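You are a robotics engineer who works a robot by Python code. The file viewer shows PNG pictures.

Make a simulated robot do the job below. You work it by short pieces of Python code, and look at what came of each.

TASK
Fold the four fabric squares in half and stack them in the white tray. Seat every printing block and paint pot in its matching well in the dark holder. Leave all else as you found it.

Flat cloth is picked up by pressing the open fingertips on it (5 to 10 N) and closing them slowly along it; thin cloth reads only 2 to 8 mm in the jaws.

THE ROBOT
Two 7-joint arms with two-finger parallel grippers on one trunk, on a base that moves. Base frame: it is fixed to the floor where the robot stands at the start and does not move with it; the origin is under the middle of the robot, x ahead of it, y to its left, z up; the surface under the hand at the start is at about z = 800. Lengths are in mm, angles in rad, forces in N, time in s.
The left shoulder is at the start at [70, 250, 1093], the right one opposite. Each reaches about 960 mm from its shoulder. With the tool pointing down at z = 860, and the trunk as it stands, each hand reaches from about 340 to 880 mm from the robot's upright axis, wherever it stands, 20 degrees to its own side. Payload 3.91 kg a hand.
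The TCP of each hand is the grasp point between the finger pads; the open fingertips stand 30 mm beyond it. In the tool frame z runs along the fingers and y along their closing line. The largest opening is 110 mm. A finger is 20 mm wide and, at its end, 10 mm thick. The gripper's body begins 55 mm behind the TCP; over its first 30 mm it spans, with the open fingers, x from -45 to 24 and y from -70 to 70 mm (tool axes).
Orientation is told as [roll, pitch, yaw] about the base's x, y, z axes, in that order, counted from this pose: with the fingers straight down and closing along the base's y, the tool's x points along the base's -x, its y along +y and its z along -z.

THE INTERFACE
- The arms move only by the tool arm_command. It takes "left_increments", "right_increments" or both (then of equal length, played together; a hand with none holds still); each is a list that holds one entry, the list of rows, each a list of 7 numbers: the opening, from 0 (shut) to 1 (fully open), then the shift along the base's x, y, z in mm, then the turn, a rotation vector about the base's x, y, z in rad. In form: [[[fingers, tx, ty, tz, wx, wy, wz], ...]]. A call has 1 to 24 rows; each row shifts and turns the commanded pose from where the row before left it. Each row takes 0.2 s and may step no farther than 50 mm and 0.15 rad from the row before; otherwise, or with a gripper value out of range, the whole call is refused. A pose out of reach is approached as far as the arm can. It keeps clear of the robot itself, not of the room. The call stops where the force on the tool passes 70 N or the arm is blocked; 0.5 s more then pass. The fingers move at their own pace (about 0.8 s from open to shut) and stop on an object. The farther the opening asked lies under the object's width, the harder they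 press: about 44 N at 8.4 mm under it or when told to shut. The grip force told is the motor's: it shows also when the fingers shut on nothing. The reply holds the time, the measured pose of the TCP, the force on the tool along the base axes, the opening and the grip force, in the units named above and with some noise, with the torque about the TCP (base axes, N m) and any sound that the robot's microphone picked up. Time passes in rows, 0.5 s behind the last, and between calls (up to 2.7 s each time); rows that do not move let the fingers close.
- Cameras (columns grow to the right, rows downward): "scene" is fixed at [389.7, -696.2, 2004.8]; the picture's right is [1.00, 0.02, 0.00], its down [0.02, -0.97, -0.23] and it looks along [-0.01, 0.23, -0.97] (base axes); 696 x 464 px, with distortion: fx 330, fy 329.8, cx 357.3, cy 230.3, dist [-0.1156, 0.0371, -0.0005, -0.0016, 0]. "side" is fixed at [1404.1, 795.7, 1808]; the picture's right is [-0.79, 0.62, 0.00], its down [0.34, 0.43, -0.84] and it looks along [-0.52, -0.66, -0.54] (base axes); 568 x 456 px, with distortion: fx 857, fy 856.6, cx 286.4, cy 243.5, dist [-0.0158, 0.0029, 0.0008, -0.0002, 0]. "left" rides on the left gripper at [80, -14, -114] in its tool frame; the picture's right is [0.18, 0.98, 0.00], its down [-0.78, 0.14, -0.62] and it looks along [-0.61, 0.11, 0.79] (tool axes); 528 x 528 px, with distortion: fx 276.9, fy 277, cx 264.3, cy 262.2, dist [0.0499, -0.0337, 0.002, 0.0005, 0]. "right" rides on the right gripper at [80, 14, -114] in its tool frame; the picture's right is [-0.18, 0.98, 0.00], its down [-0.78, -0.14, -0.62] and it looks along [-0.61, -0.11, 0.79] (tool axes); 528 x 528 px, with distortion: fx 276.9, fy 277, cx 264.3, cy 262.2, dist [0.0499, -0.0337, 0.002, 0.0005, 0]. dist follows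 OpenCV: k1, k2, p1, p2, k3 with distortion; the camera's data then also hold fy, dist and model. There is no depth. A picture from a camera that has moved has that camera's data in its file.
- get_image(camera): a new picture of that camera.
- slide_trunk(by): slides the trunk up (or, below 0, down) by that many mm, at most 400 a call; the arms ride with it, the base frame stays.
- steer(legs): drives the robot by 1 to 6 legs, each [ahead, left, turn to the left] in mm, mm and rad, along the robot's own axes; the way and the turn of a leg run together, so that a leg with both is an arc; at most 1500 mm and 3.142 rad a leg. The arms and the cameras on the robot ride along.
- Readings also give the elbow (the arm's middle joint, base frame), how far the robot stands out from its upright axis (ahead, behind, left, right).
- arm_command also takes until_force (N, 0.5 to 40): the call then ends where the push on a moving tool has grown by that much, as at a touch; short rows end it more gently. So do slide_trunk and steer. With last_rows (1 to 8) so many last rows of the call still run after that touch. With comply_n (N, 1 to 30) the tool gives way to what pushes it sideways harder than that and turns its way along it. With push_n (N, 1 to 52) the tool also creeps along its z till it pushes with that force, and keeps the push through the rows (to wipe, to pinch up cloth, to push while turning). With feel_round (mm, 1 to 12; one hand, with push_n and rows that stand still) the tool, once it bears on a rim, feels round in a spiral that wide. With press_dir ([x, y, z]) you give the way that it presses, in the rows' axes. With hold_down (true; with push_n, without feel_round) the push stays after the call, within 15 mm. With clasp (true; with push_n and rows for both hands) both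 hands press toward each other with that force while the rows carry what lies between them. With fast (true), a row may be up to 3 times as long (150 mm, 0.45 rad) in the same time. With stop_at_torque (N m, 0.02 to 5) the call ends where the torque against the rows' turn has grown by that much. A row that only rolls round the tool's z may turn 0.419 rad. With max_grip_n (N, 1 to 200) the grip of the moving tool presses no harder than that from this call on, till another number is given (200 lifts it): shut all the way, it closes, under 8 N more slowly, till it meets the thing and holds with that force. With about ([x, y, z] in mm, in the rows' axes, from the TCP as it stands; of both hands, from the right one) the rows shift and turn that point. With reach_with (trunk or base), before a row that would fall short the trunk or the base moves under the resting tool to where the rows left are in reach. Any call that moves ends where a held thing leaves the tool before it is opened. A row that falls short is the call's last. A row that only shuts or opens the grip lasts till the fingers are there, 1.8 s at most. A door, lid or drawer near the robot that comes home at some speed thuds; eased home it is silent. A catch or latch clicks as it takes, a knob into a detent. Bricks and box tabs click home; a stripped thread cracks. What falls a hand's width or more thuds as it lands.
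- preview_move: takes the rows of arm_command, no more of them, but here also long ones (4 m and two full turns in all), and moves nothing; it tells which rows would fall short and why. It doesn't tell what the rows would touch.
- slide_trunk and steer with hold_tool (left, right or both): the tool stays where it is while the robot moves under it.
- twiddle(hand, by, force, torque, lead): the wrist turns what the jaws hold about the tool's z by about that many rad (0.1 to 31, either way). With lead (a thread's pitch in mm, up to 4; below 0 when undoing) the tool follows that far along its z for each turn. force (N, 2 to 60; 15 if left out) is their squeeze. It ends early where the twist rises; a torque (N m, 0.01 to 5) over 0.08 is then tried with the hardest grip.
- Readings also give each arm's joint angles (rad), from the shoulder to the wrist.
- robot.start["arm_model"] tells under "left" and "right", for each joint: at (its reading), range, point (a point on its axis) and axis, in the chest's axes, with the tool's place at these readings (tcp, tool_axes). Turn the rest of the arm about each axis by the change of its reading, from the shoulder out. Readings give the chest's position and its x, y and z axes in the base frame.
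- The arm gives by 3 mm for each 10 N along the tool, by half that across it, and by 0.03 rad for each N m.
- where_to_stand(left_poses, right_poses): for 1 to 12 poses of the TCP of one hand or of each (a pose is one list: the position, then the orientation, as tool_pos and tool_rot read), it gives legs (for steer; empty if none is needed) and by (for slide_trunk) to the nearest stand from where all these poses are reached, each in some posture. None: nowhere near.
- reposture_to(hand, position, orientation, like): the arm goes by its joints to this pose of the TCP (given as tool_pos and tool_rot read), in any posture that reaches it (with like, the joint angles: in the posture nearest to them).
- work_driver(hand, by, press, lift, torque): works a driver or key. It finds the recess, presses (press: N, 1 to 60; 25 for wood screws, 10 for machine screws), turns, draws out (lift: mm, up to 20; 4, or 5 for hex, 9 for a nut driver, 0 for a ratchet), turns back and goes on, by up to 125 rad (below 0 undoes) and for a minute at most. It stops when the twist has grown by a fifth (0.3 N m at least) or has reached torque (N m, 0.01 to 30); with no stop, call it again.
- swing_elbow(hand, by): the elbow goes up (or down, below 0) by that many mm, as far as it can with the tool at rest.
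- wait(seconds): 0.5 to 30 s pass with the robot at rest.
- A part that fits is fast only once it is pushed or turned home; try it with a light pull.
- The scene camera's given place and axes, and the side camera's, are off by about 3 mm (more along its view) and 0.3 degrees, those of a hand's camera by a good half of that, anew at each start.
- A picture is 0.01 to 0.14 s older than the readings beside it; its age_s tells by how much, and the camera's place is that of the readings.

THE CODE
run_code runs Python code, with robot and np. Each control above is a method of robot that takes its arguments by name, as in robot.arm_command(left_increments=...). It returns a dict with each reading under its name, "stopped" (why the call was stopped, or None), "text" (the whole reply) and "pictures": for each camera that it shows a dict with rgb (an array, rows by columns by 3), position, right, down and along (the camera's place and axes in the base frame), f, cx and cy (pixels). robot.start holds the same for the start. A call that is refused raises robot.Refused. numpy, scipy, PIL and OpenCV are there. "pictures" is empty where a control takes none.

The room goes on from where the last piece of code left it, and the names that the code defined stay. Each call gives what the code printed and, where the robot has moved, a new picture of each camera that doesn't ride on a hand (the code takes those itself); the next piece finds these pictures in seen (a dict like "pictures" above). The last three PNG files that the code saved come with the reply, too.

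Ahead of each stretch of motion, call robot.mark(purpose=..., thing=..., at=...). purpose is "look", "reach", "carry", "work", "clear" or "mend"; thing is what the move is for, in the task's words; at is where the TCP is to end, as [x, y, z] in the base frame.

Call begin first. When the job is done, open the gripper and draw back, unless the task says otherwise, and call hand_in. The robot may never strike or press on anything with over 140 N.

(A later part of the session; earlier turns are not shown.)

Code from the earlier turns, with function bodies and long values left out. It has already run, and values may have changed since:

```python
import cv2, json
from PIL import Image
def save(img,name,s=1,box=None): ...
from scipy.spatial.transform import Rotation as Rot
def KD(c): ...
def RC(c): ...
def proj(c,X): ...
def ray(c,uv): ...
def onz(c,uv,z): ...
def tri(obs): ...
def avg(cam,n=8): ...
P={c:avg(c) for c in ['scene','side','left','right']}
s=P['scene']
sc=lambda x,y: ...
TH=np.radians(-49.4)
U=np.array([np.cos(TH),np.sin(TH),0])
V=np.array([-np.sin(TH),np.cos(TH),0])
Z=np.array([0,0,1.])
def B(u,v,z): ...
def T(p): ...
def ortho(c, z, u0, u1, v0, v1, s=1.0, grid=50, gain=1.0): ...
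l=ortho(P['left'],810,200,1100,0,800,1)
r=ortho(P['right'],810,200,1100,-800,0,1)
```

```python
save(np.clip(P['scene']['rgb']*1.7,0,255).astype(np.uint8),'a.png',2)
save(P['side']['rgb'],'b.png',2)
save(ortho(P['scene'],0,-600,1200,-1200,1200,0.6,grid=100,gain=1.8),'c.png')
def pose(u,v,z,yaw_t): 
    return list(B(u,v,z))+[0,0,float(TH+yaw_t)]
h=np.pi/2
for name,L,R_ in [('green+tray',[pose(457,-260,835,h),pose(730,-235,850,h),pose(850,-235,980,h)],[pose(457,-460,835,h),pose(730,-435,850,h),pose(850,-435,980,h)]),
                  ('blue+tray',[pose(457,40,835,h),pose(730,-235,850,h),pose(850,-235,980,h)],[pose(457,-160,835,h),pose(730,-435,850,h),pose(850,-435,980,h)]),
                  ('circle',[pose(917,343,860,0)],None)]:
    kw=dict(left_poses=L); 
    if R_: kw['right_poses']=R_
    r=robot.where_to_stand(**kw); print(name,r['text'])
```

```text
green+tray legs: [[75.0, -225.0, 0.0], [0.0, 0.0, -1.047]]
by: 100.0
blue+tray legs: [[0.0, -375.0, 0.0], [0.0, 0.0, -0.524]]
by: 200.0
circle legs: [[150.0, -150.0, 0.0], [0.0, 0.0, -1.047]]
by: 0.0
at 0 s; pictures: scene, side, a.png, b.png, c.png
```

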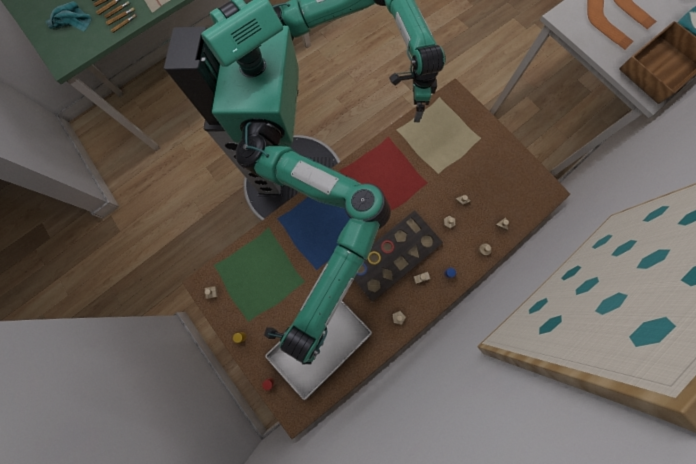

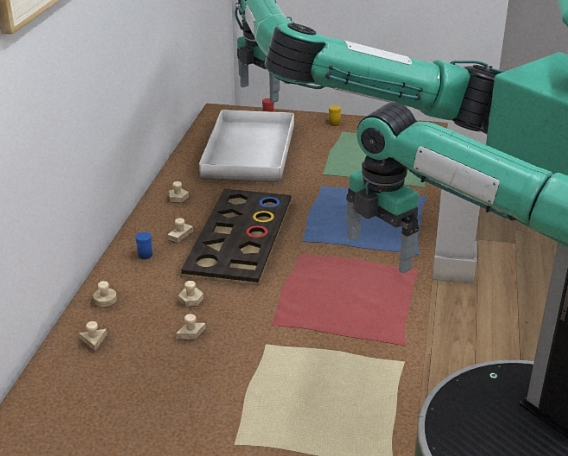

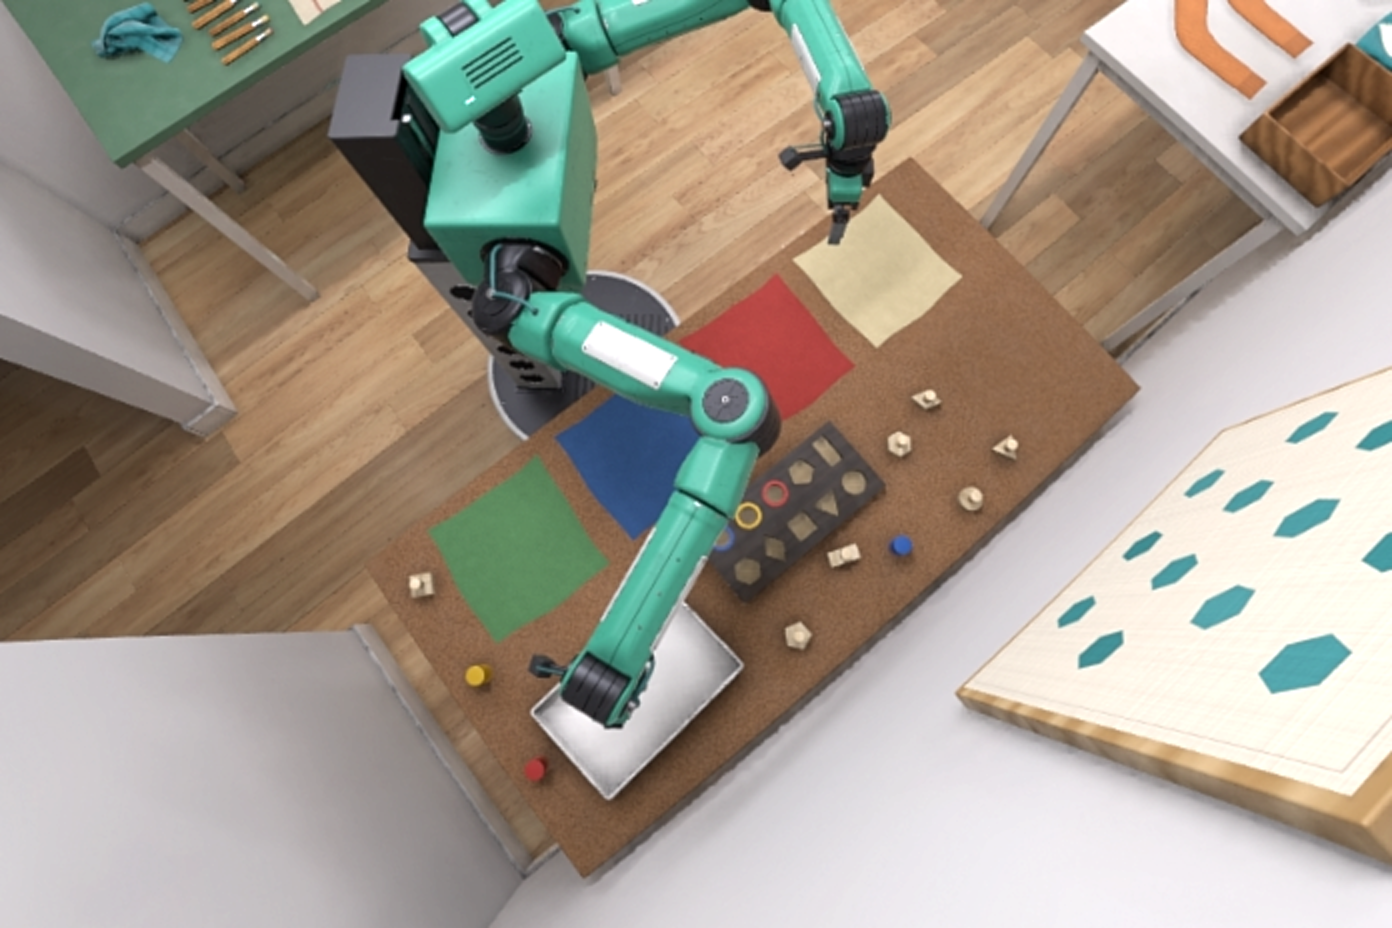

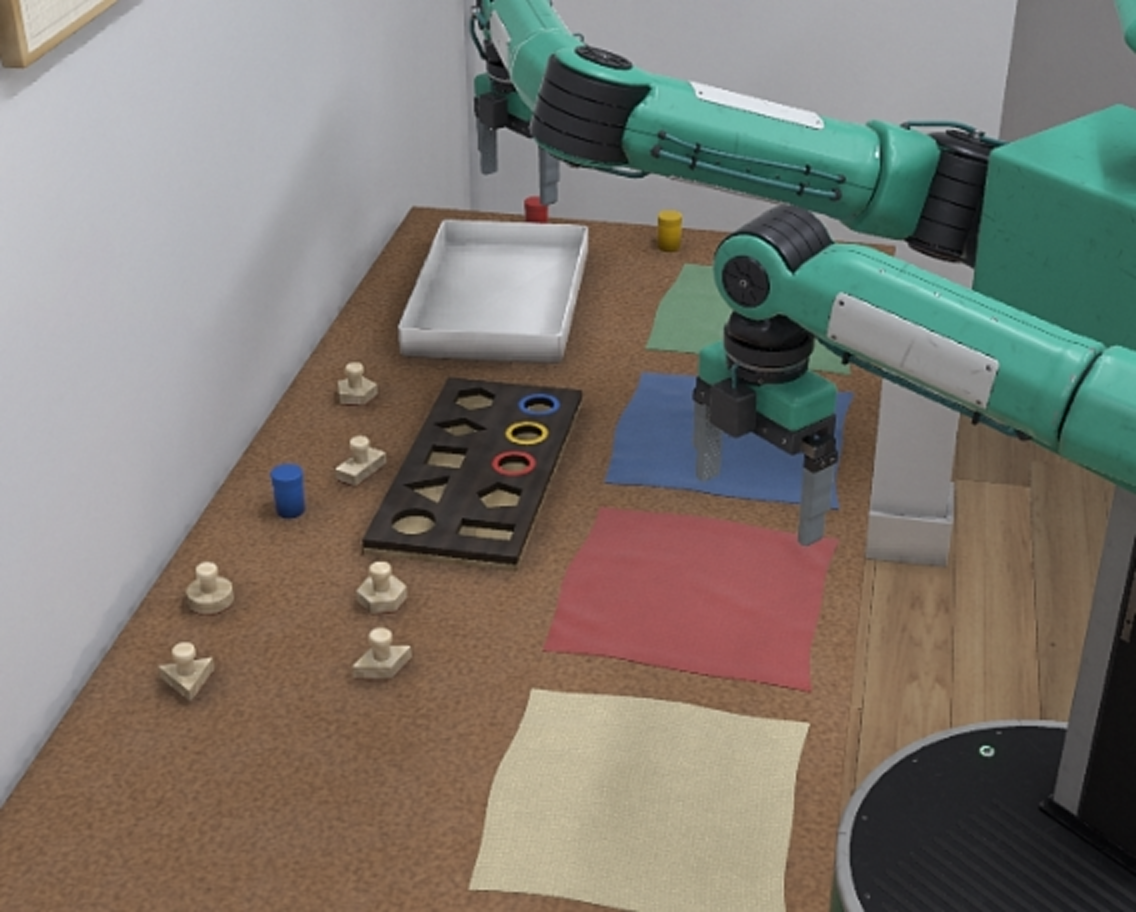

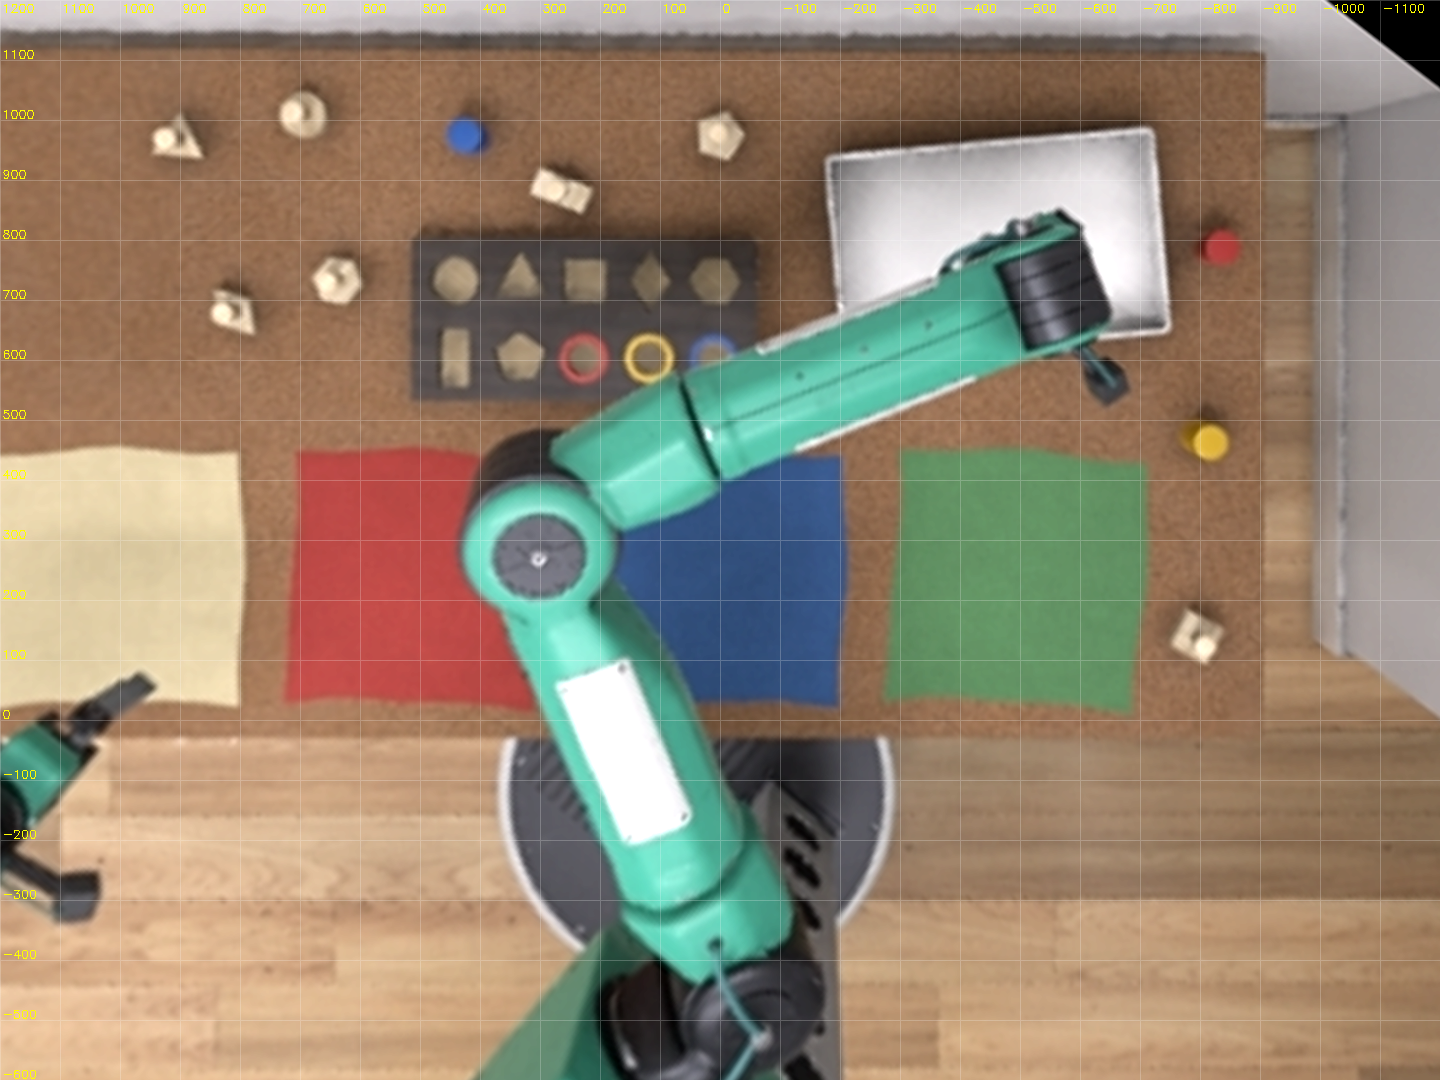

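```python
R0=np.diag([-1.,1,-1])
def Rm(rpy): return Rot.from_euler('xyz',rpy).as_matrix()@R0
def rpy(R): return Rot.from_matrix(R@R0.T).as_euler('xyz')
def Rz(a): return Rot.from_rotvec([0,0,a]).as_matrix()
def Rax(ax,a): return Rot.from_rotvec(np.asarray(ax,float)*a).as_matrix()
S=dict(robot.start)
def upd(r):
    for k,v in r.items():
        if k!='pictures': S[k]=v
    return r
def cur(hd): return np.array(S[hd+'_tool_pos'],float),Rm(S[hd+'_tool_rot'])
GR={'left':1.0,'right':1.0}
def show(r=None,hands=('left','right')):
    if r is not None: print('stopped:',r['stopped'],'t',r['time_s'], [ (k,r[k]) for k in r if 'sound' in k or 'heard' in k])
    for hd in hands:
        p,R=cur(hd); e=rpy(Rz(-TH)@R)
        print(hd,'uvz',T(p).round(1),'rpy_t',np.degrees(e).round(1),'F',S[hd+'_wrist_force'],'w',S[hd+'_width'],'g',S[hd+'_finger_force'],'j',np.round(S[hd+'_joint angles'],2),'elb',T(np.array(S[hd+'_elbow'])).round())
def path(hd,wps,blend=0):
    """wps: list of (pos,R,grip). dense polyline with rounded corners; returns function of s in [0,1] and cost"""
    p,R=cur(hd); pts=[(p,R,GR[hd])]+[(np.asarray(a,float),b,c) for a,b,c in wps]
    return pts
def interp(pts,t):
    i=min(int(t),len(pts)-2); f=t-i
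    a,b=pts[i],pts[i+1]
    return a[0]+(b[0]-a[0])*f, Rot.from_rotvec(Rot.from_matrix(b[1]@a[1].T).as_rotvec()*f).as_matrix()@a[1], a[2]+(b[2]-a[2])*f
def plan(W,step=40,rstep=0.13,ease=True,n=None,smooth=0):
    """W: {hand:[(pos,R,grip),...]} same number of waypoints per hand -> rows per hand"""
    PT={hd:path(hd,w) for hd,w in W.items()}
    m=len(next(iter(PT.values())))-1
    cost=[max(max(np.linalg.norm(p[i+1][0]-p[i][0])/step,Rot.from_matrix(p[i+1][1]@p[i][1].T).magnitude()/rstep,1e-3) for p in PT.values()) for i in range(m)]
    C=np.r_[0,np.cumsum(cost)]
    if n is None: n=int(np.ceil(C[-1]+(1.4 if ease else 0)))
    w=np.ones(n)
    if ease and n>=3: w[0]=0.4; w[-1]=0.3; 
    if ease and n>=6: w[1]=0.9; w[-2]=0.8
    s=np.r_[0,np.cumsum(w)]/w.sum()*C[-1]
    ts=np.interp(s,C,np.arange(m+1))
    out={}
    for hd,p in PT.items():
        q=[interp(p,t) for t in ts]
        pos=np.array([a[0] for a in q])
        for _ in range(smooth): pos[1:-1]=0.25*pos[:-2]+0.5*pos[1:-1]+0.25*pos[2:]
        out[hd]=[[float(np.clip(q[i+1][2],0,1))]+list(map(float,pos[i+1]-pos[i]))+list(map(float,Rot.from_matrix(q[i+1][1]@q[i][1].T).as_rotvec())) for i in range(n)]
    return out
def prev(rows):
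    r=robot.preview_move(**{hd+'_increments':[v[:24]] for hd,v in rows.items()}); print(r['text']); return r
def run(rows,**kw):
    n=len(next(iter(rows.values()))); k=int(np.ceil(n/24)); sz=int(np.ceil(n/k))
    for i in range(0,n,sz):
        r=upd(robot.arm_command(**{hd+'_increments':[v[i:i+sz]] for hd,v in rows.items()},**kw))
        for hd,v in rows.items(): GR[hd]=v[i:i+sz][-1][0]
        if r['stopped']: break
    return r
def RT(yaw_deg,tilt_deg=0,tilt_dir=0):
    """table-frame yaw; tilt: fingertips lean toward table direction tilt_dir (0=+u)"""
    d=np.radians(tilt_dir); ax=-(V*np.cos(d)-U*np.sin(d))
    return Rax(ax,np.radians(tilt_deg))@Rz(TH+np.radians(yaw_deg))@R0
print(T(RT(90,25)[:,2]),T(RT(90,25)[:,0]))
# tray rim
rp=lambda u,v,z=810:B(u,v,z)
for nm,o in [('farL',[('scene',875,-168),('right',893,-157),('side',897,-243)]),('farR',[('scene',903,-493),('right',923,-508),('side',925,-568)]),('nearR',[('scene',703,-510),('side',722,-589)]),('nearL',[('right',673,-176),('side',692,-262)])]:
    X,e=tri([(P[c],proj(P[c],rp(u,v))) for c,u,v in o]); print(nm,T(X).round(),e)
Rb=Rz(np.radians(87))@R0
rows=plan({'left':[([457,3,950],Rb,0.45)],'right':[([452,-197,950],Rb,0.45)]},step=42)
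print(len(rows['left'])); prev(rows)
```

```text
[ 4.22618262e-01  3.22227793e-17 -9.06307787e-01] [ 6.18305665e-18 -1.00000000e+00 -5.94781786e-17]
farL [ 874. -174.  843.] [array([-1.1,  1.4]), array([2.4, 3.5]), array([0.6, 1.7])]
farR [ 899. -488.  846.] [array([-1.2,  0.9]), array([4.1, 5.7]), array([1. , 0.6])]
nearR [ 705. -498.  852.] [array([-0.1, -0.1]), array([-0.2,  0. ])]
nearL [ 677. -198.  845.] [array([-1.5,  1.7]), array([0.8, 0. ])]
17
right hand would fall short: row 12, 13, 14, 15, 16, 17 (row 12: the arm would meet the robot's body; short by 16.0 mm and 0.035 rad; another posture of the arm reaches the last pose; with reach_with the robot looks for a place from which the rows are in reach)
at 0 s; pictures: scene, side
```

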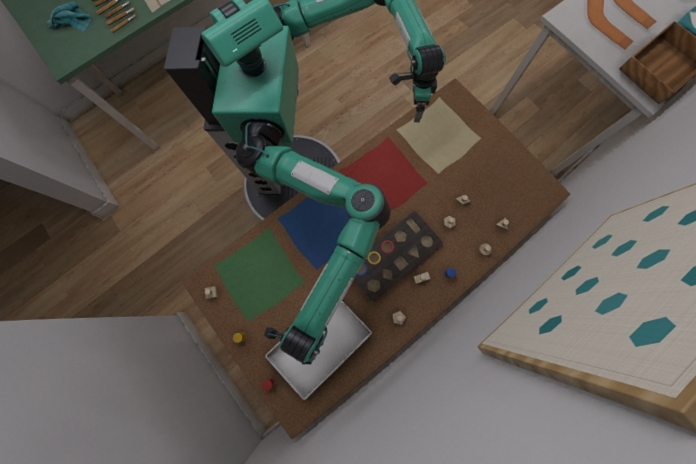

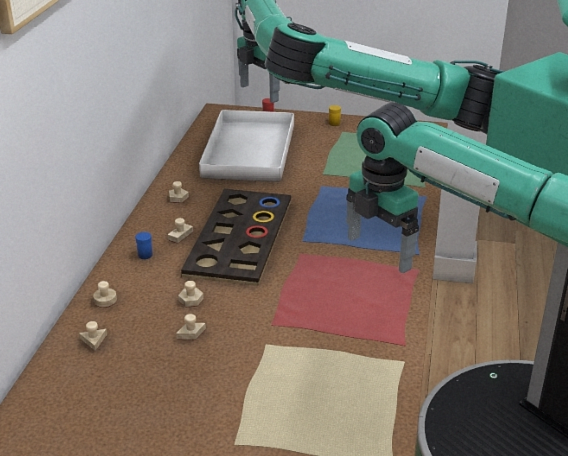

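```python
Rh=Rz(np.radians(50))@R0
for mid,end in [([480,-520,975],[452,-197,950]),([520,-480,975],[452,-197,950]),([520,-480,975],[480,-197,950]),([520,-480,975],[452,-197,830])]:
    rows=plan({'left':[([510,-8,1000],Rh,0.7),([457,3,end[2]],Rb,0.45)],'right':[(mid,Rh,0.7),(end,Rb,0.45)]},step=42,smooth=4)
    print(mid,end,len(rows['left'])); r=prev(rows)
print(r.keys())
```

```text
[480, -520, 975] [452, -197, 950] 18
right hand would fall short: row 13, 14, 15, 16, 17, 18 (row 13: the arm would meet the robot's body; short by 8.0 mm and 0.017 rad; another posture of the arm reaches the last pose; with reach_with the robot looks for a place from which the rows are in reach)
[520, -480, 975] [452, -197, 950] 19
right hand would fall short: row 14, 15, 16, 17, 18, 19 (row 14: the arm would meet the robot's body; short by 17.0 mm and 0.035 rad; another posture of the arm reaches the last pose; with reach_with the robot looks for a place from which the rows are in reach)
[520, -480, 975] [480, -197, 950] 18
right hand would fall short: row 13, 14, 15, 16, 17, 18 (row 13: the arm would meet the robot's body; short by 4.0 mm and 0.017 rad; another posture of the arm reaches the last pose; with reach_with the robot looks for a place from which the rows are in reach)
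[520, -480, 975] [452, -197, 830] 19
right hand would fall short: row 14, 15, 16, 17, 18, 19 (row 14: the arm would meet the robot's body; short by 25.0 mm and 0.052 rad; another posture of the arm reaches the last pose; with reach_with the robot looks for a place from which the rows are in reach)
dict_keys(['stopped', 'text', 'right hand would fall short', 'pictures'])
at 0 s; pictures: scene, side
```

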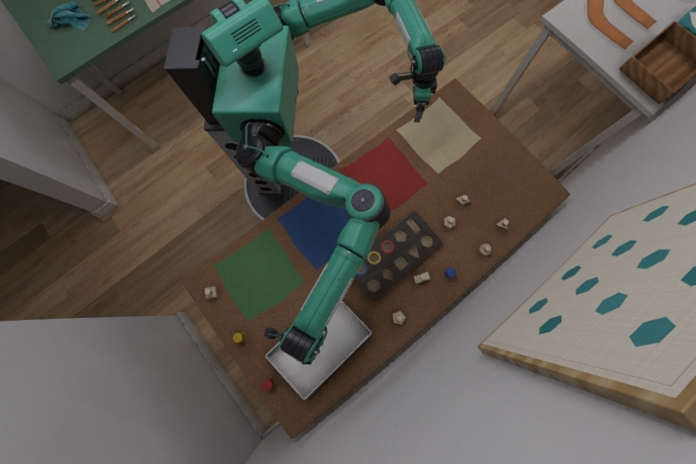

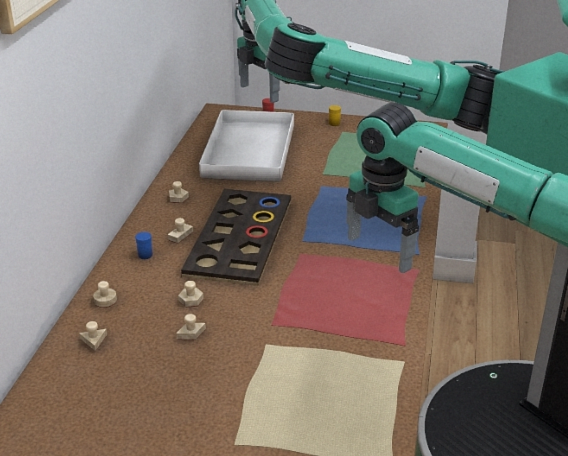

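```python
from scipy.optimize import least_squares
AM=robot.start['arm_model']
def fk(hd,q,chest=None):
    m=AM[hd]; R=np.eye(3); t=np.zeros(3); pts=[]
    for i in range(7):
        p=np.array(m['point'][i]); a=np.array(m['axis'][i]); a/=np.linalg.norm(a)
        pts.append(R@p+t)
        Ri=Rax(a,q[i]-m['at'][i]); t=R@(p-Ri@p)+t; R=R@Ri
    tcp=R@np.array(m['tcp'])+t; Rt=R@np.array(m['tool_axes']).T
    if chest is None: chest=(np.array(S['chest position']),np.array(S['chest axes']).T)
    cp,cR=chest
    return cR@tcp+cp, cR@Rt, np.array(pts)@cR.T+cp
def ik(hd,p,R,q0,elz=None,chest=None,lim=True):
    rg=np.array(AM[hd]['range'])
    def f(q):
        a,b,pts=fk(hd,q,chest)
        e=np.r_[a-p,200*Rot.from_matrix(b@R.T).as_rotvec()]
        return np.r_[e,0.05*(pts[3][2]-elz)] if elz else np.r_[e,0.5*(q-q0)]
    q0=np.array(q0,float)
    r=least_squares(f,np.clip(q0,rg[:,0]+1e-3,rg[:,1]-1e-3),bounds=(rg[:,0],rg[:,1]) if lim else (-9,9))
    return r.x,np.linalg.norm(r.fun[:6]),fk(hd,r.x,chest)[2][3]
print(fk('right',S['right_joint angles'])[0],fk('left',S['left_joint angles'])[0])
for elz in (1100,1200,1280,1340):
    for z in (950,830):
        q,e,el=ik('right',np.array([452,-197,z]),Rb,[1.84,0.8,-1.5,2.0,-1.3,1.7,2.9],elz,lim=False); print(elz,z,q.round(2),round(e,1),el.round())
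q1,e,el=ik('right',np.array([452,-197,950]),Rb,[1.84,0.8,-1.5,2.0,-1.3,1.7,2.9],1280)
q2,e,el=ik('right',np.array([452,-197,950]),Rb,[1.84,0.8,-1.5,2.0,1.8,-1.7,0],1200); print(q2.round(2),e)
qs=np.array(S['right_joint angles'])
for qq in (q1,q2):
    for f in np.linspace(0,1,7):
        a,b,pts=fk('right',qs+(qq-qs)*f); print(T(a).round(),T(b[:,2]).round(2),T(pts[3]).round())
    print()
```

```text
[ 240.86788703 -778.7935626  1003.82398283] [ 562.66782441  -19.19420712 1059.19979324]
1100 950 [ 1.59  0.89 -1.45  2.19 -1.48  1.67  2.93] 0.0 [ 338. -547. 1100.]
1100 830 [ 1.62  0.87 -1.84  2.18 -1.68  1.36  2.95] 0.0 [ 344. -542. 1100.]
1200 950 [ 1.99  0.86 -1.92  2.19 -1.36  1.4   2.89] 0.0 [ 325. -540. 1200.]
1200 830 [ 1.97  0.73 -2.27  2.18 -1.56  1.06  2.96] 0.0 [ 358. -507. 1200.]
1280 950 [ 2.27  0.74 -2.26  2.19 -1.24  1.17  2.82] 0.0 [ 311. -510. 1280.]
1280 830 [ 2.18  0.54 -2.56  2.18 -1.42  0.78  2.93] 0.0 [ 365. -446. 1280.]
1340 950 [ 2.44  0.61 -2.48  2.19 -1.1   0.98  2.73] 0.0 [ 298. -468. 1340.]
1340 830 [ 2.32  0.3  -2.78  2.18 -1.19  0.51  2.81] 0.0 [ 364. -362. 1340.]
[ 1.99  0.86 -1.92  2.19  1.78 -1.4  -0.25] 3.8254443212599546e-13
[ 748. -324. 1004.] [ 0. -0. -1.] [ 597.   15. 1210.]
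[ 562. -437. 1245.] [-0.26 -0.51 -0.82] [ 595.   -8. 1238.]
[ 335. -337. 1431.] [-0.64 -0.54 -0.55] [ 589.  -25. 1260.]
[ 186.  -93. 1465.] [-0.85 -0.19 -0.49] [ 585.  -39. 1275.]
[ 181.  148. 1344.] [-0.72  0.15 -0.68] [ 584.  -53. 1282.]
[ 295.  264. 1143.] [-0.36  0.21 -0.91] [ 586.  -71. 1283.]
[444. 215. 950.] [-0.  0. -1.] [ 589.  -96. 1280.]

[ 748. -324. 1004.] [ 0. -0. -1.] [ 597.   15. 1210.]
[ 660. -499. 1270.] [ 0.17 -0.81 -0.56] [ 602.  -10. 1221.]
[ 469. -428. 1569.] [-0.16 -0.93  0.34] [ 604.  -30. 1228.]
[ 302. -117. 1694.] [-0.57 -0.17  0.81] [ 606.  -46. 1229.]
[ 267.  223. 1543.] [-0.59  0.71  0.37] [ 611.  -62. 1225.]
[ 349.  352. 1221.] [-0.28  0.8  -0.54] [ 616.  -81. 1214.]
[444. 215. 950.] [-0.  0. -1.] [ 621. -105. 1200.]
at 0 s; pictures: none, as the robot has not moved
```

```python
robot.mark(purpose='reach',thing='green fabric square',at=list(map(float,B(449,-457,950))))
try:
    r=upd(robot.reposture_to(hand='right',position=[452,-197,950],orientation=[0,0,float(np.radians(87))],like=[float(x) for x in q2]))
    print(r['text']); show(r)
except robot.Refused as e: print('refused',e)
```

```text
refused it found no way there; nothing moved
at 0 s; pictures: scene, side
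```

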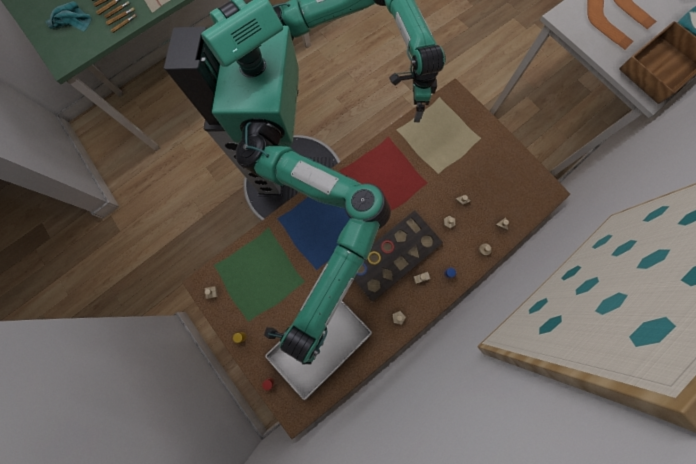

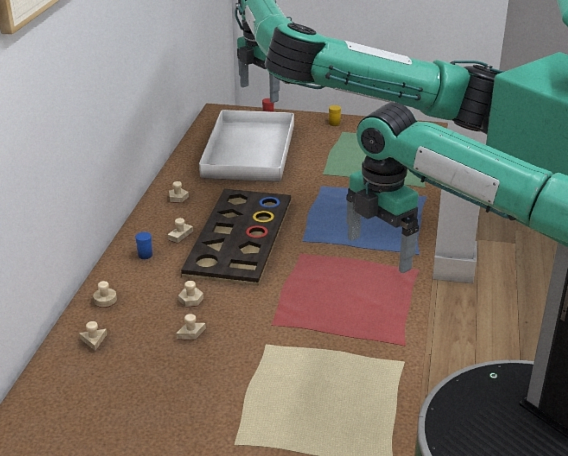

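```python
try:
    r=upd(robot.reposture_to(hand='right',position=[452,-197,950],orientation=[0,0,float(np.radians(87))],like=[1.99,0.86,-1.92,2.19,-1.36,1.4,2.89]))
    print(r['text']); show(r)
except robot.Refused as e: print('refused',e)
```

```text
refused it found no way there; nothing moved
at 0 s; pictures: scene, side
```

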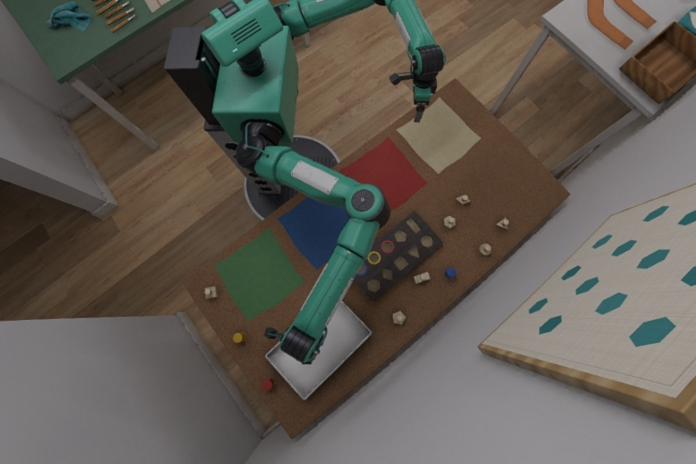

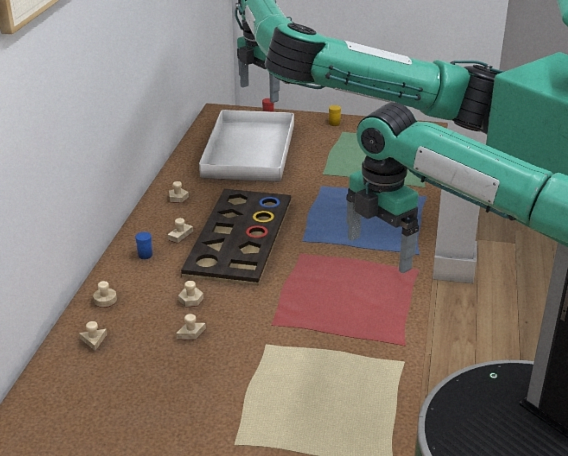

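```python
def bodyR(yaw,tilt=0,dirn=0):
    d=np.radians(dirn); return Rax([np.sin(d),-np.cos(d),0],np.radians(tilt))@Rz(np.radians(yaw))@R0
def tryp(wps,hd='right'):
    rows=plan({hd:wps},step=4000,rstep=7,ease=False,n=None)
    p,R=cur(hd); rr=[]
    for a,b,g in wps:
        rr.append([g]+list(map(float,np.array(a)-p))+list(map(float,Rot.from_matrix(b@R.T).as_rotvec()))); p=np.array(a,float);R=b
    return robot.preview_move(**{hd+'_increments':[rr]})['text']
sh=np.array([70,-250.])
def pol(r,a,z): return [sh[0]+r*np.cos(np.radians(a)),sh[1]+r*np.sin(np.radians(a)),z]
end=([452,-197,950],Rb,0.45)
for r_ in (600,700,750):
  for tilt in (0,30,50):
    for z in (950,):
        rr=r_+190*np.sin(np.radians(tilt))
        w=[(pol(rr,-35,z),bodyR(20,tilt,-35),1),(pol(rr,-10,z),bodyR(40,tilt,-10),1),(pol(rr,10,z),bodyR(50,tilt,10),1),(pol(520,20,z),bodyR(70,tilt/3,10),1),end]
        print(r_,tilt,z,tryp(w))
for dz in (200,300,400):
    print('dz',dz,tryp([([245,-780,1001-dz],bodyR(0),1),([520,-480,975-dz],Rh,1),([452,-197,950-dz],Rb,1)]))
```

```text
600 0 950 right hand would fall short: row 3, 4, 5 (row 3: the arm would meet the robot's body; short by 163.0 mm and 0.14 rad; another posture of the arm reaches the last pose; with reach_with the robot looks for a place from which the rows are in reach)
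600 30 950 right hand would fall short: row 3, 4, 5 (row 3: the arm would meet the robot's body; short by 186.0 mm and 0.157 rad; another posture of the arm reaches the last pose; with reach_with the robot looks for a place from which the rows are in reach)
600 50 950 right hand would fall short: row 3, 4, 5 (row 3: the arm would meet the robot's body; short by 193.0 mm and 0.192 rad; another posture of the arm reaches the last pose; with reach_with the robot looks for a place from which the rows are in reach)
700 0 950 right hand would fall short: row 3, 4, 5 (row 3: the arm would meet the robot's body; short by 85.0 mm and 0.07 rad; another posture of the arm reaches the last pose; with reach_with the robot looks for a place from which the rows are in reach)
700 30 950 right hand would fall short: row 3, 4, 5 (row 3: the arm would meet the robot's body; short by 88.0 mm and 0.07 rad; another posture of the arm reaches the last pose; with reach_with the robot looks for a place from which the rows are in reach)
700 50 950 right hand would fall short: row 3, 4, 5 (row 3: the arm would meet the robot's body; short by 81.0 mm and 0.087 rad; another posture of the arm reaches the last pose; with reach_with the robot looks for a place from which the rows are in reach)
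750 0 950 right hand would fall short: row 3, 4, 5 (row 3: the arm would meet the other arm; short by 8.0 mm and 0.0 rad; another posture of the arm reaches the last pose; with reach_with the robot looks for a place from which the rows are in reach)
750 30 950 right hand would fall short: row 3, 4, 5 (row 3: the arm would meet the other arm; short by 24.0 mm and 0.017 rad; another posture of the arm reaches the last pose; with reach_with the robot looks for a place from which the rows are in reach)
750 50 950 right hand would fall short: row 3, 4, 5 (row 3: the arm would meet the other arm; short by 44.0 mm and 0.035 rad; another posture of the arm reaches the last pose; with reach_with the robot looks for a place from which the rows are in reach)
dz 200 right hand would fall short: row 3 (row 3: the arm would meet the robot's body; short by 151.0 mm and 0.332 rad; another posture of the arm reaches the last pose; with reach_with the robot looks for a place from which the rows are in reach)
dz 300 right hand would fall short: row 3 (row 3: joint 2, 3 at its end (1 is at the shoulder); short by 128.0 mm and 0.279 rad; another posture of the arm reaches the last pose; with reach_with the robot looks for a place from which the rows are in reach)
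dz 400 right hand would fall short: row 3 (row 3: joint 2, 3 at its end (1 is at the shoulder); short by 107.0 mm and 0.227 rad; another posture of the arm reaches the last pose; with reach_with the robot looks for a place from which the rows are in reach)
at 0 s; pictures: scene, side
```

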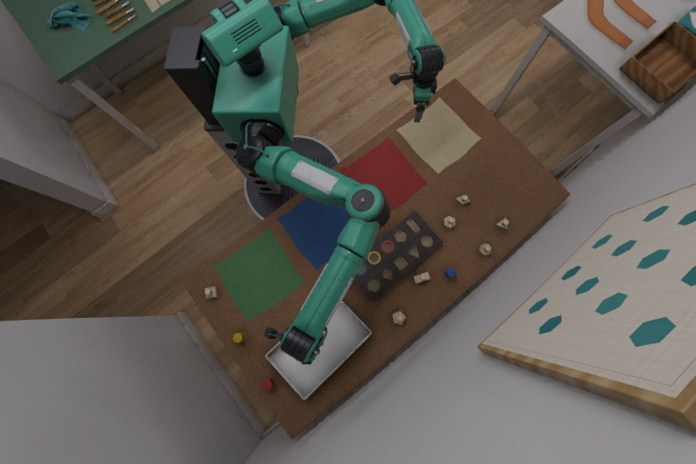

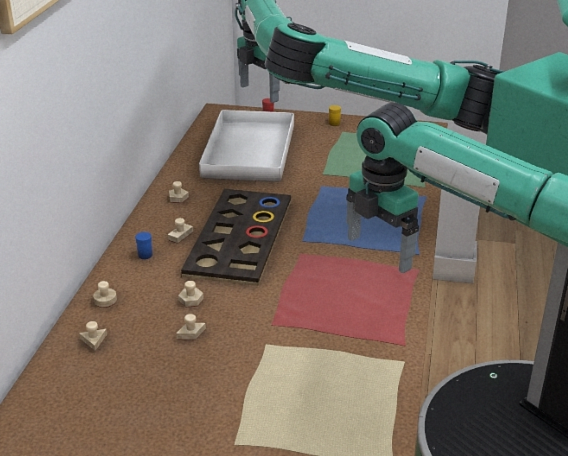

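```python
def leg_to(u,v,head):
    x,y,h0=S['robot x, y, heading']; d=Rz(-h0)@(B(u,v,0)-np.array([x,y,0])); th=float((head-h0+np.pi)%(2*np.pi)-np.pi)
    if abs(th)<1e-4: return [float(d[0]),float(d[1]),th]
    M=np.array([[np.sin(th),-(1-np.cos(th))],[1-np.cos(th),np.sin(th)]])/th
    a=np.linalg.solve(M,d[:2]); return [float(a[0]),float(a[1]),th]
def base():
    x,y,h0=S['robot x, y, heading']; return T(np.array([x,y,0]))[:2].round(1),round(float(np.degrees(h0-TH)),2)
robot.mark(purpose='reach',thing='blue fabric square',at=list(map(float,B(455,-160,950))))
r=upd(robot.steer(legs=[leg_to(-20,40,TH)],hold_tool='both'))
print(r['text']); show(r); print(base())
```

```text
time_s: 7.4
left_tool_pos: [567.6, -19.5, 1055.1]
left_tool_rot: [0.003, 0.007, 0.002]
left_wrist_force: [0.0, -0.4, 0.1]
left_wrist_torque: [0.04, -0.01, 0.0]
left_width: 110.0
left_finger_force: 0.0
left_joint angles: [1.944, 1.372, -1.501, 2.197, -1.241, 1.876, -1.398]
left_elbow: [605.0, 331.9, 1131.1]
right_tool_pos: [247.7, -779.2, 1002.8]
right_tool_rot: [-0.002, 0.007, -0.004]
right_wrist_force: [0.2, -0.2, -0.1]
right_wrist_torque: [0.01, 0.02, -0.01]
right_width: 110.0
right_finger_force: 0.2
right_joint angles: [1.763, -0.271, 1.684, 0.885, 1.384, 1.637, 1.674]
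right_elbow: [187.9, -411.9, 1166.0]
trunk travel left (down, up): [-528.0, 412.0]
robot x, y, heading: [20.6, 34.3, -0.863]
stands out: [830.0, 290.0, 710.0, 430.0]
chest position: [19.3, 36.1, 1093.0]
chest axes: [[0.6513, -0.7588, -0.0038], [0.7588, 0.6513, -0.0016], [0.0037, -0.0018, 1.0]]
stopped: None t 7.4 []
left uvz [ 384.2  418.3 1055.1] rpy_t [ 0.2  0.4 49.5] F [0.0, -0.4, 0.1] w 110.0 g 0.0 j [ 1.94  1.37 -1.5   2.2  -1.24  1.88 -1.4 ] elb [ 142.  675. 1131.]
right uvz [ 752.8 -319.  1002.8] rpy_t [-0.1  0.4 49.2] F [0.2, -0.2, -0.1] w 110.0 g 0.2 j [ 1.76 -0.27  1.68  0.88  1.38  1.64  1.67] elb [ 435. -125. 1166.]
(array([-12.6,  38. ]), -0.05)
at 7 s; pictures: scene, side
```

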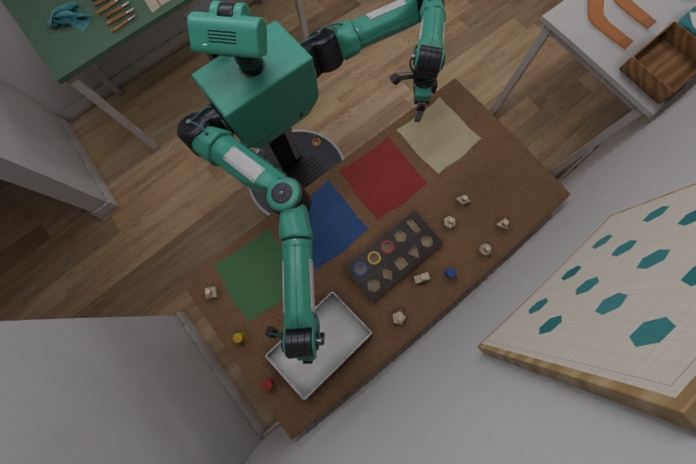

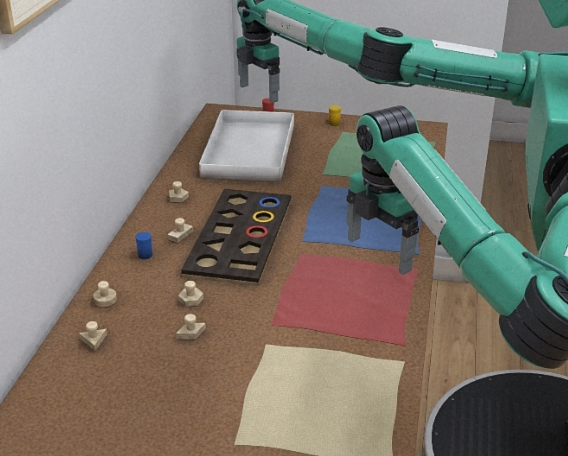

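```python
P1={c:avg(c) for c in ['scene','side','right','left']}
tgt=B(455,-165,950)
q,e,el=ik('right',tgt,RT(90),[1.99,0.86,-1.92,2.19,-1.36,1.4,2.89],1220); print(q.round(2),e,T(el))
try:
    r=upd(robot.reposture_to(hand='right',position=list(map(float,tgt)),orientation=list(map(float,rpy(RT(90)))),like=list(map(float,q))))
    show(r)
except robot.Refused as e: print('refused',e)
save(ortho(P1['scene'],810,200,1100,-800,800,1,gain=1.6),'a.png')
```

```text
[ 2.06  0.84 -2.02  2.13 -1.33  1.34  2.77] 4.90588197661492e-13 [ 304.13892757 -493.79700404 1220.        ]
stopped: None t 15.5 []
left uvz [ 384.2  417.2 1055.4] rpy_t [ 0.2  0.4 49.5] F [-0.5, -0.1, -0.1] w 110.0 g 0.0 j [ 1.96  1.37 -1.52  2.19 -1.24  1.87 -1.4 ] elb [ 141.  674. 1132.]
right uvz [ 455.4 -164.5  949.7] rpy_t [ 0.2  0.  90. ] F [-0.2, 0.0, -0.1] w 110.0 g 0.0 j [ 2.03  0.84 -1.98  2.13 -1.34  1.37  2.78] elb [ 307. -498. 1211.]
at 16 s; pictures: scene, side, a.png
```

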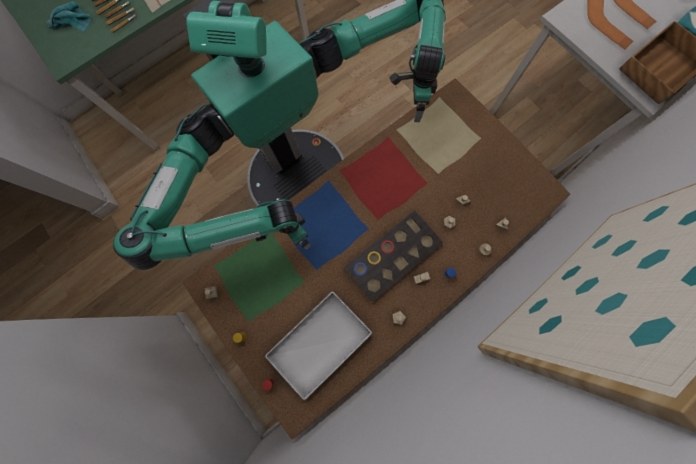

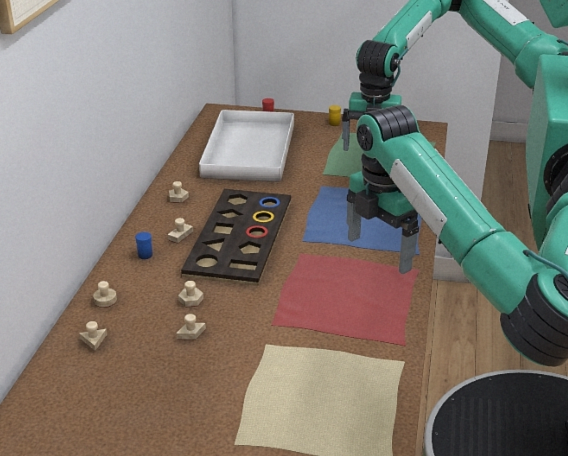

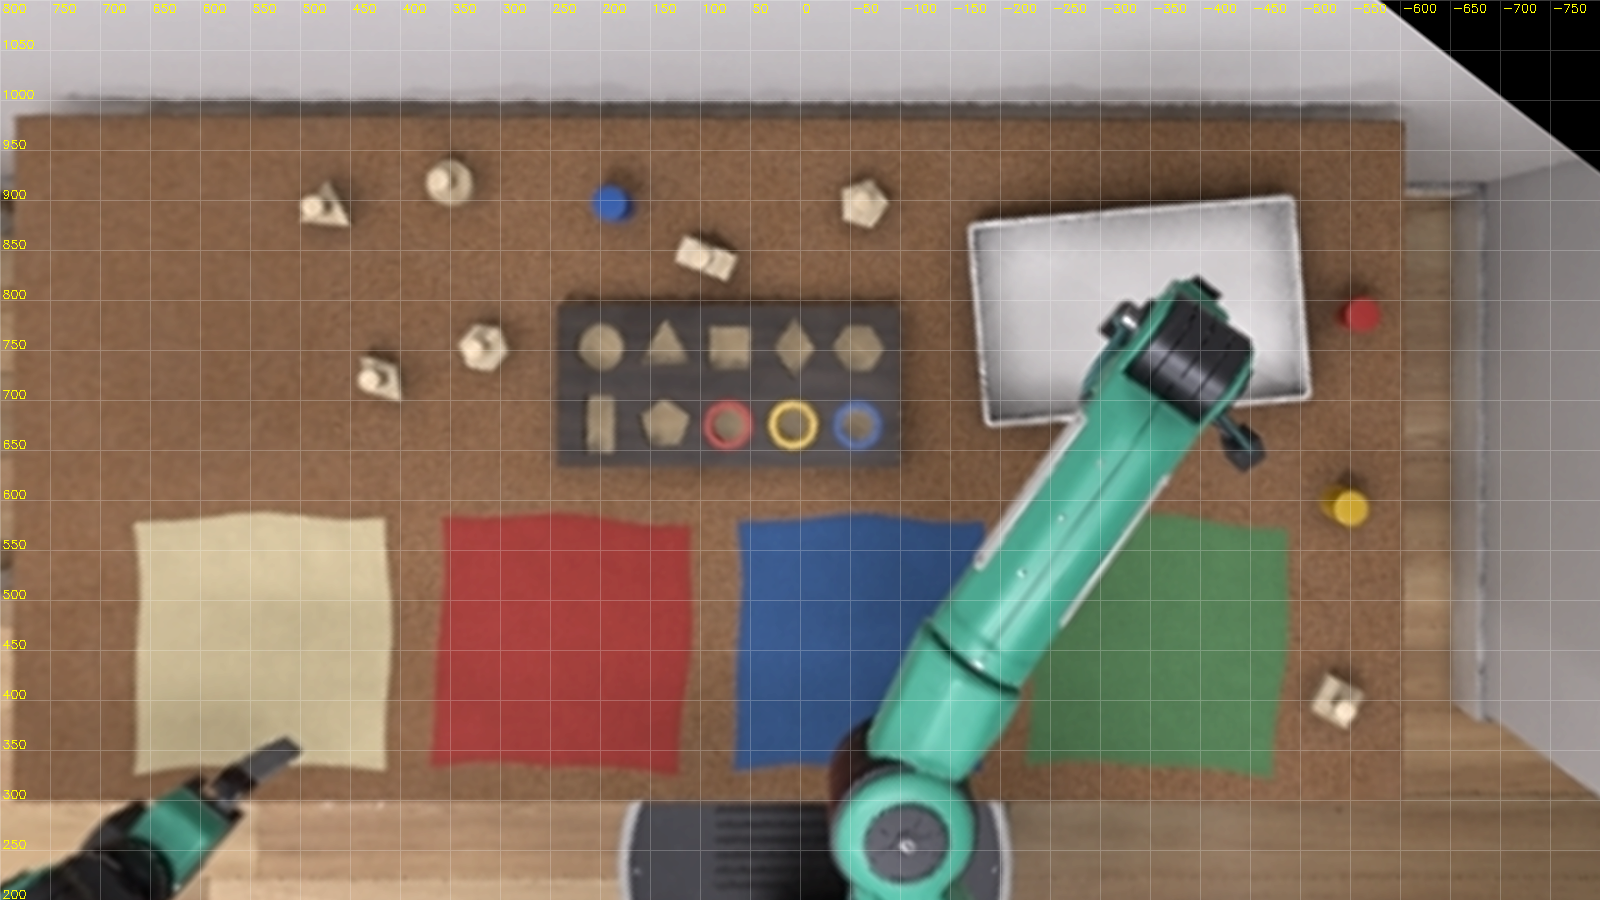

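```python
P2={c:avg(c) for c in ['scene','side','right']}
robot.mark(purpose='reach',thing='blue fabric square',at=list(map(float,B(455,35,930))))
rows=plan({'left':[(B(455,35,930),RT(90),0.45)],'right':[(B(455,-165,930),RT(90),0.45)]},step=44)
r=prev(rows)
if 'short' not in r['text']:
    r=run(rows); show(r)
    P={c:avg(c,4) for c in ['left','right']}
    save(np.hstack([P['left']['rgb'],P['right']['rgb']]),'a.png',1.5)
    save(np.hstack([ortho(P[c],803,280,640,-260,200,1.8) for c in ['left','right']]),'b.png')
```

```text
every row is in reach
stopped: None t 19.1 []
left uvz [454.1  34.7 931.3] rpy_t [ 0.  -0.1 90.1] F [-0.2, -0.2, 0.0] w 51.0 g 0.0 j [ 1.74  0.35 -1.67  1.93 -1.44  1.48 -0.  ] elb [ 429.  403. 1155.]
right uvz [ 454.5 -165.3  930.3] rpy_t [-0.1  0.2 90. ] F [0.0, -0.1, 0.2] w 48.7 g 0.1 j [ 2.    0.84 -1.99  2.15 -1.39  1.34  2.8 ] elb [ 311. -498. 1203.]
at 19 s; pictures: scene, side, a.png, b.png
```

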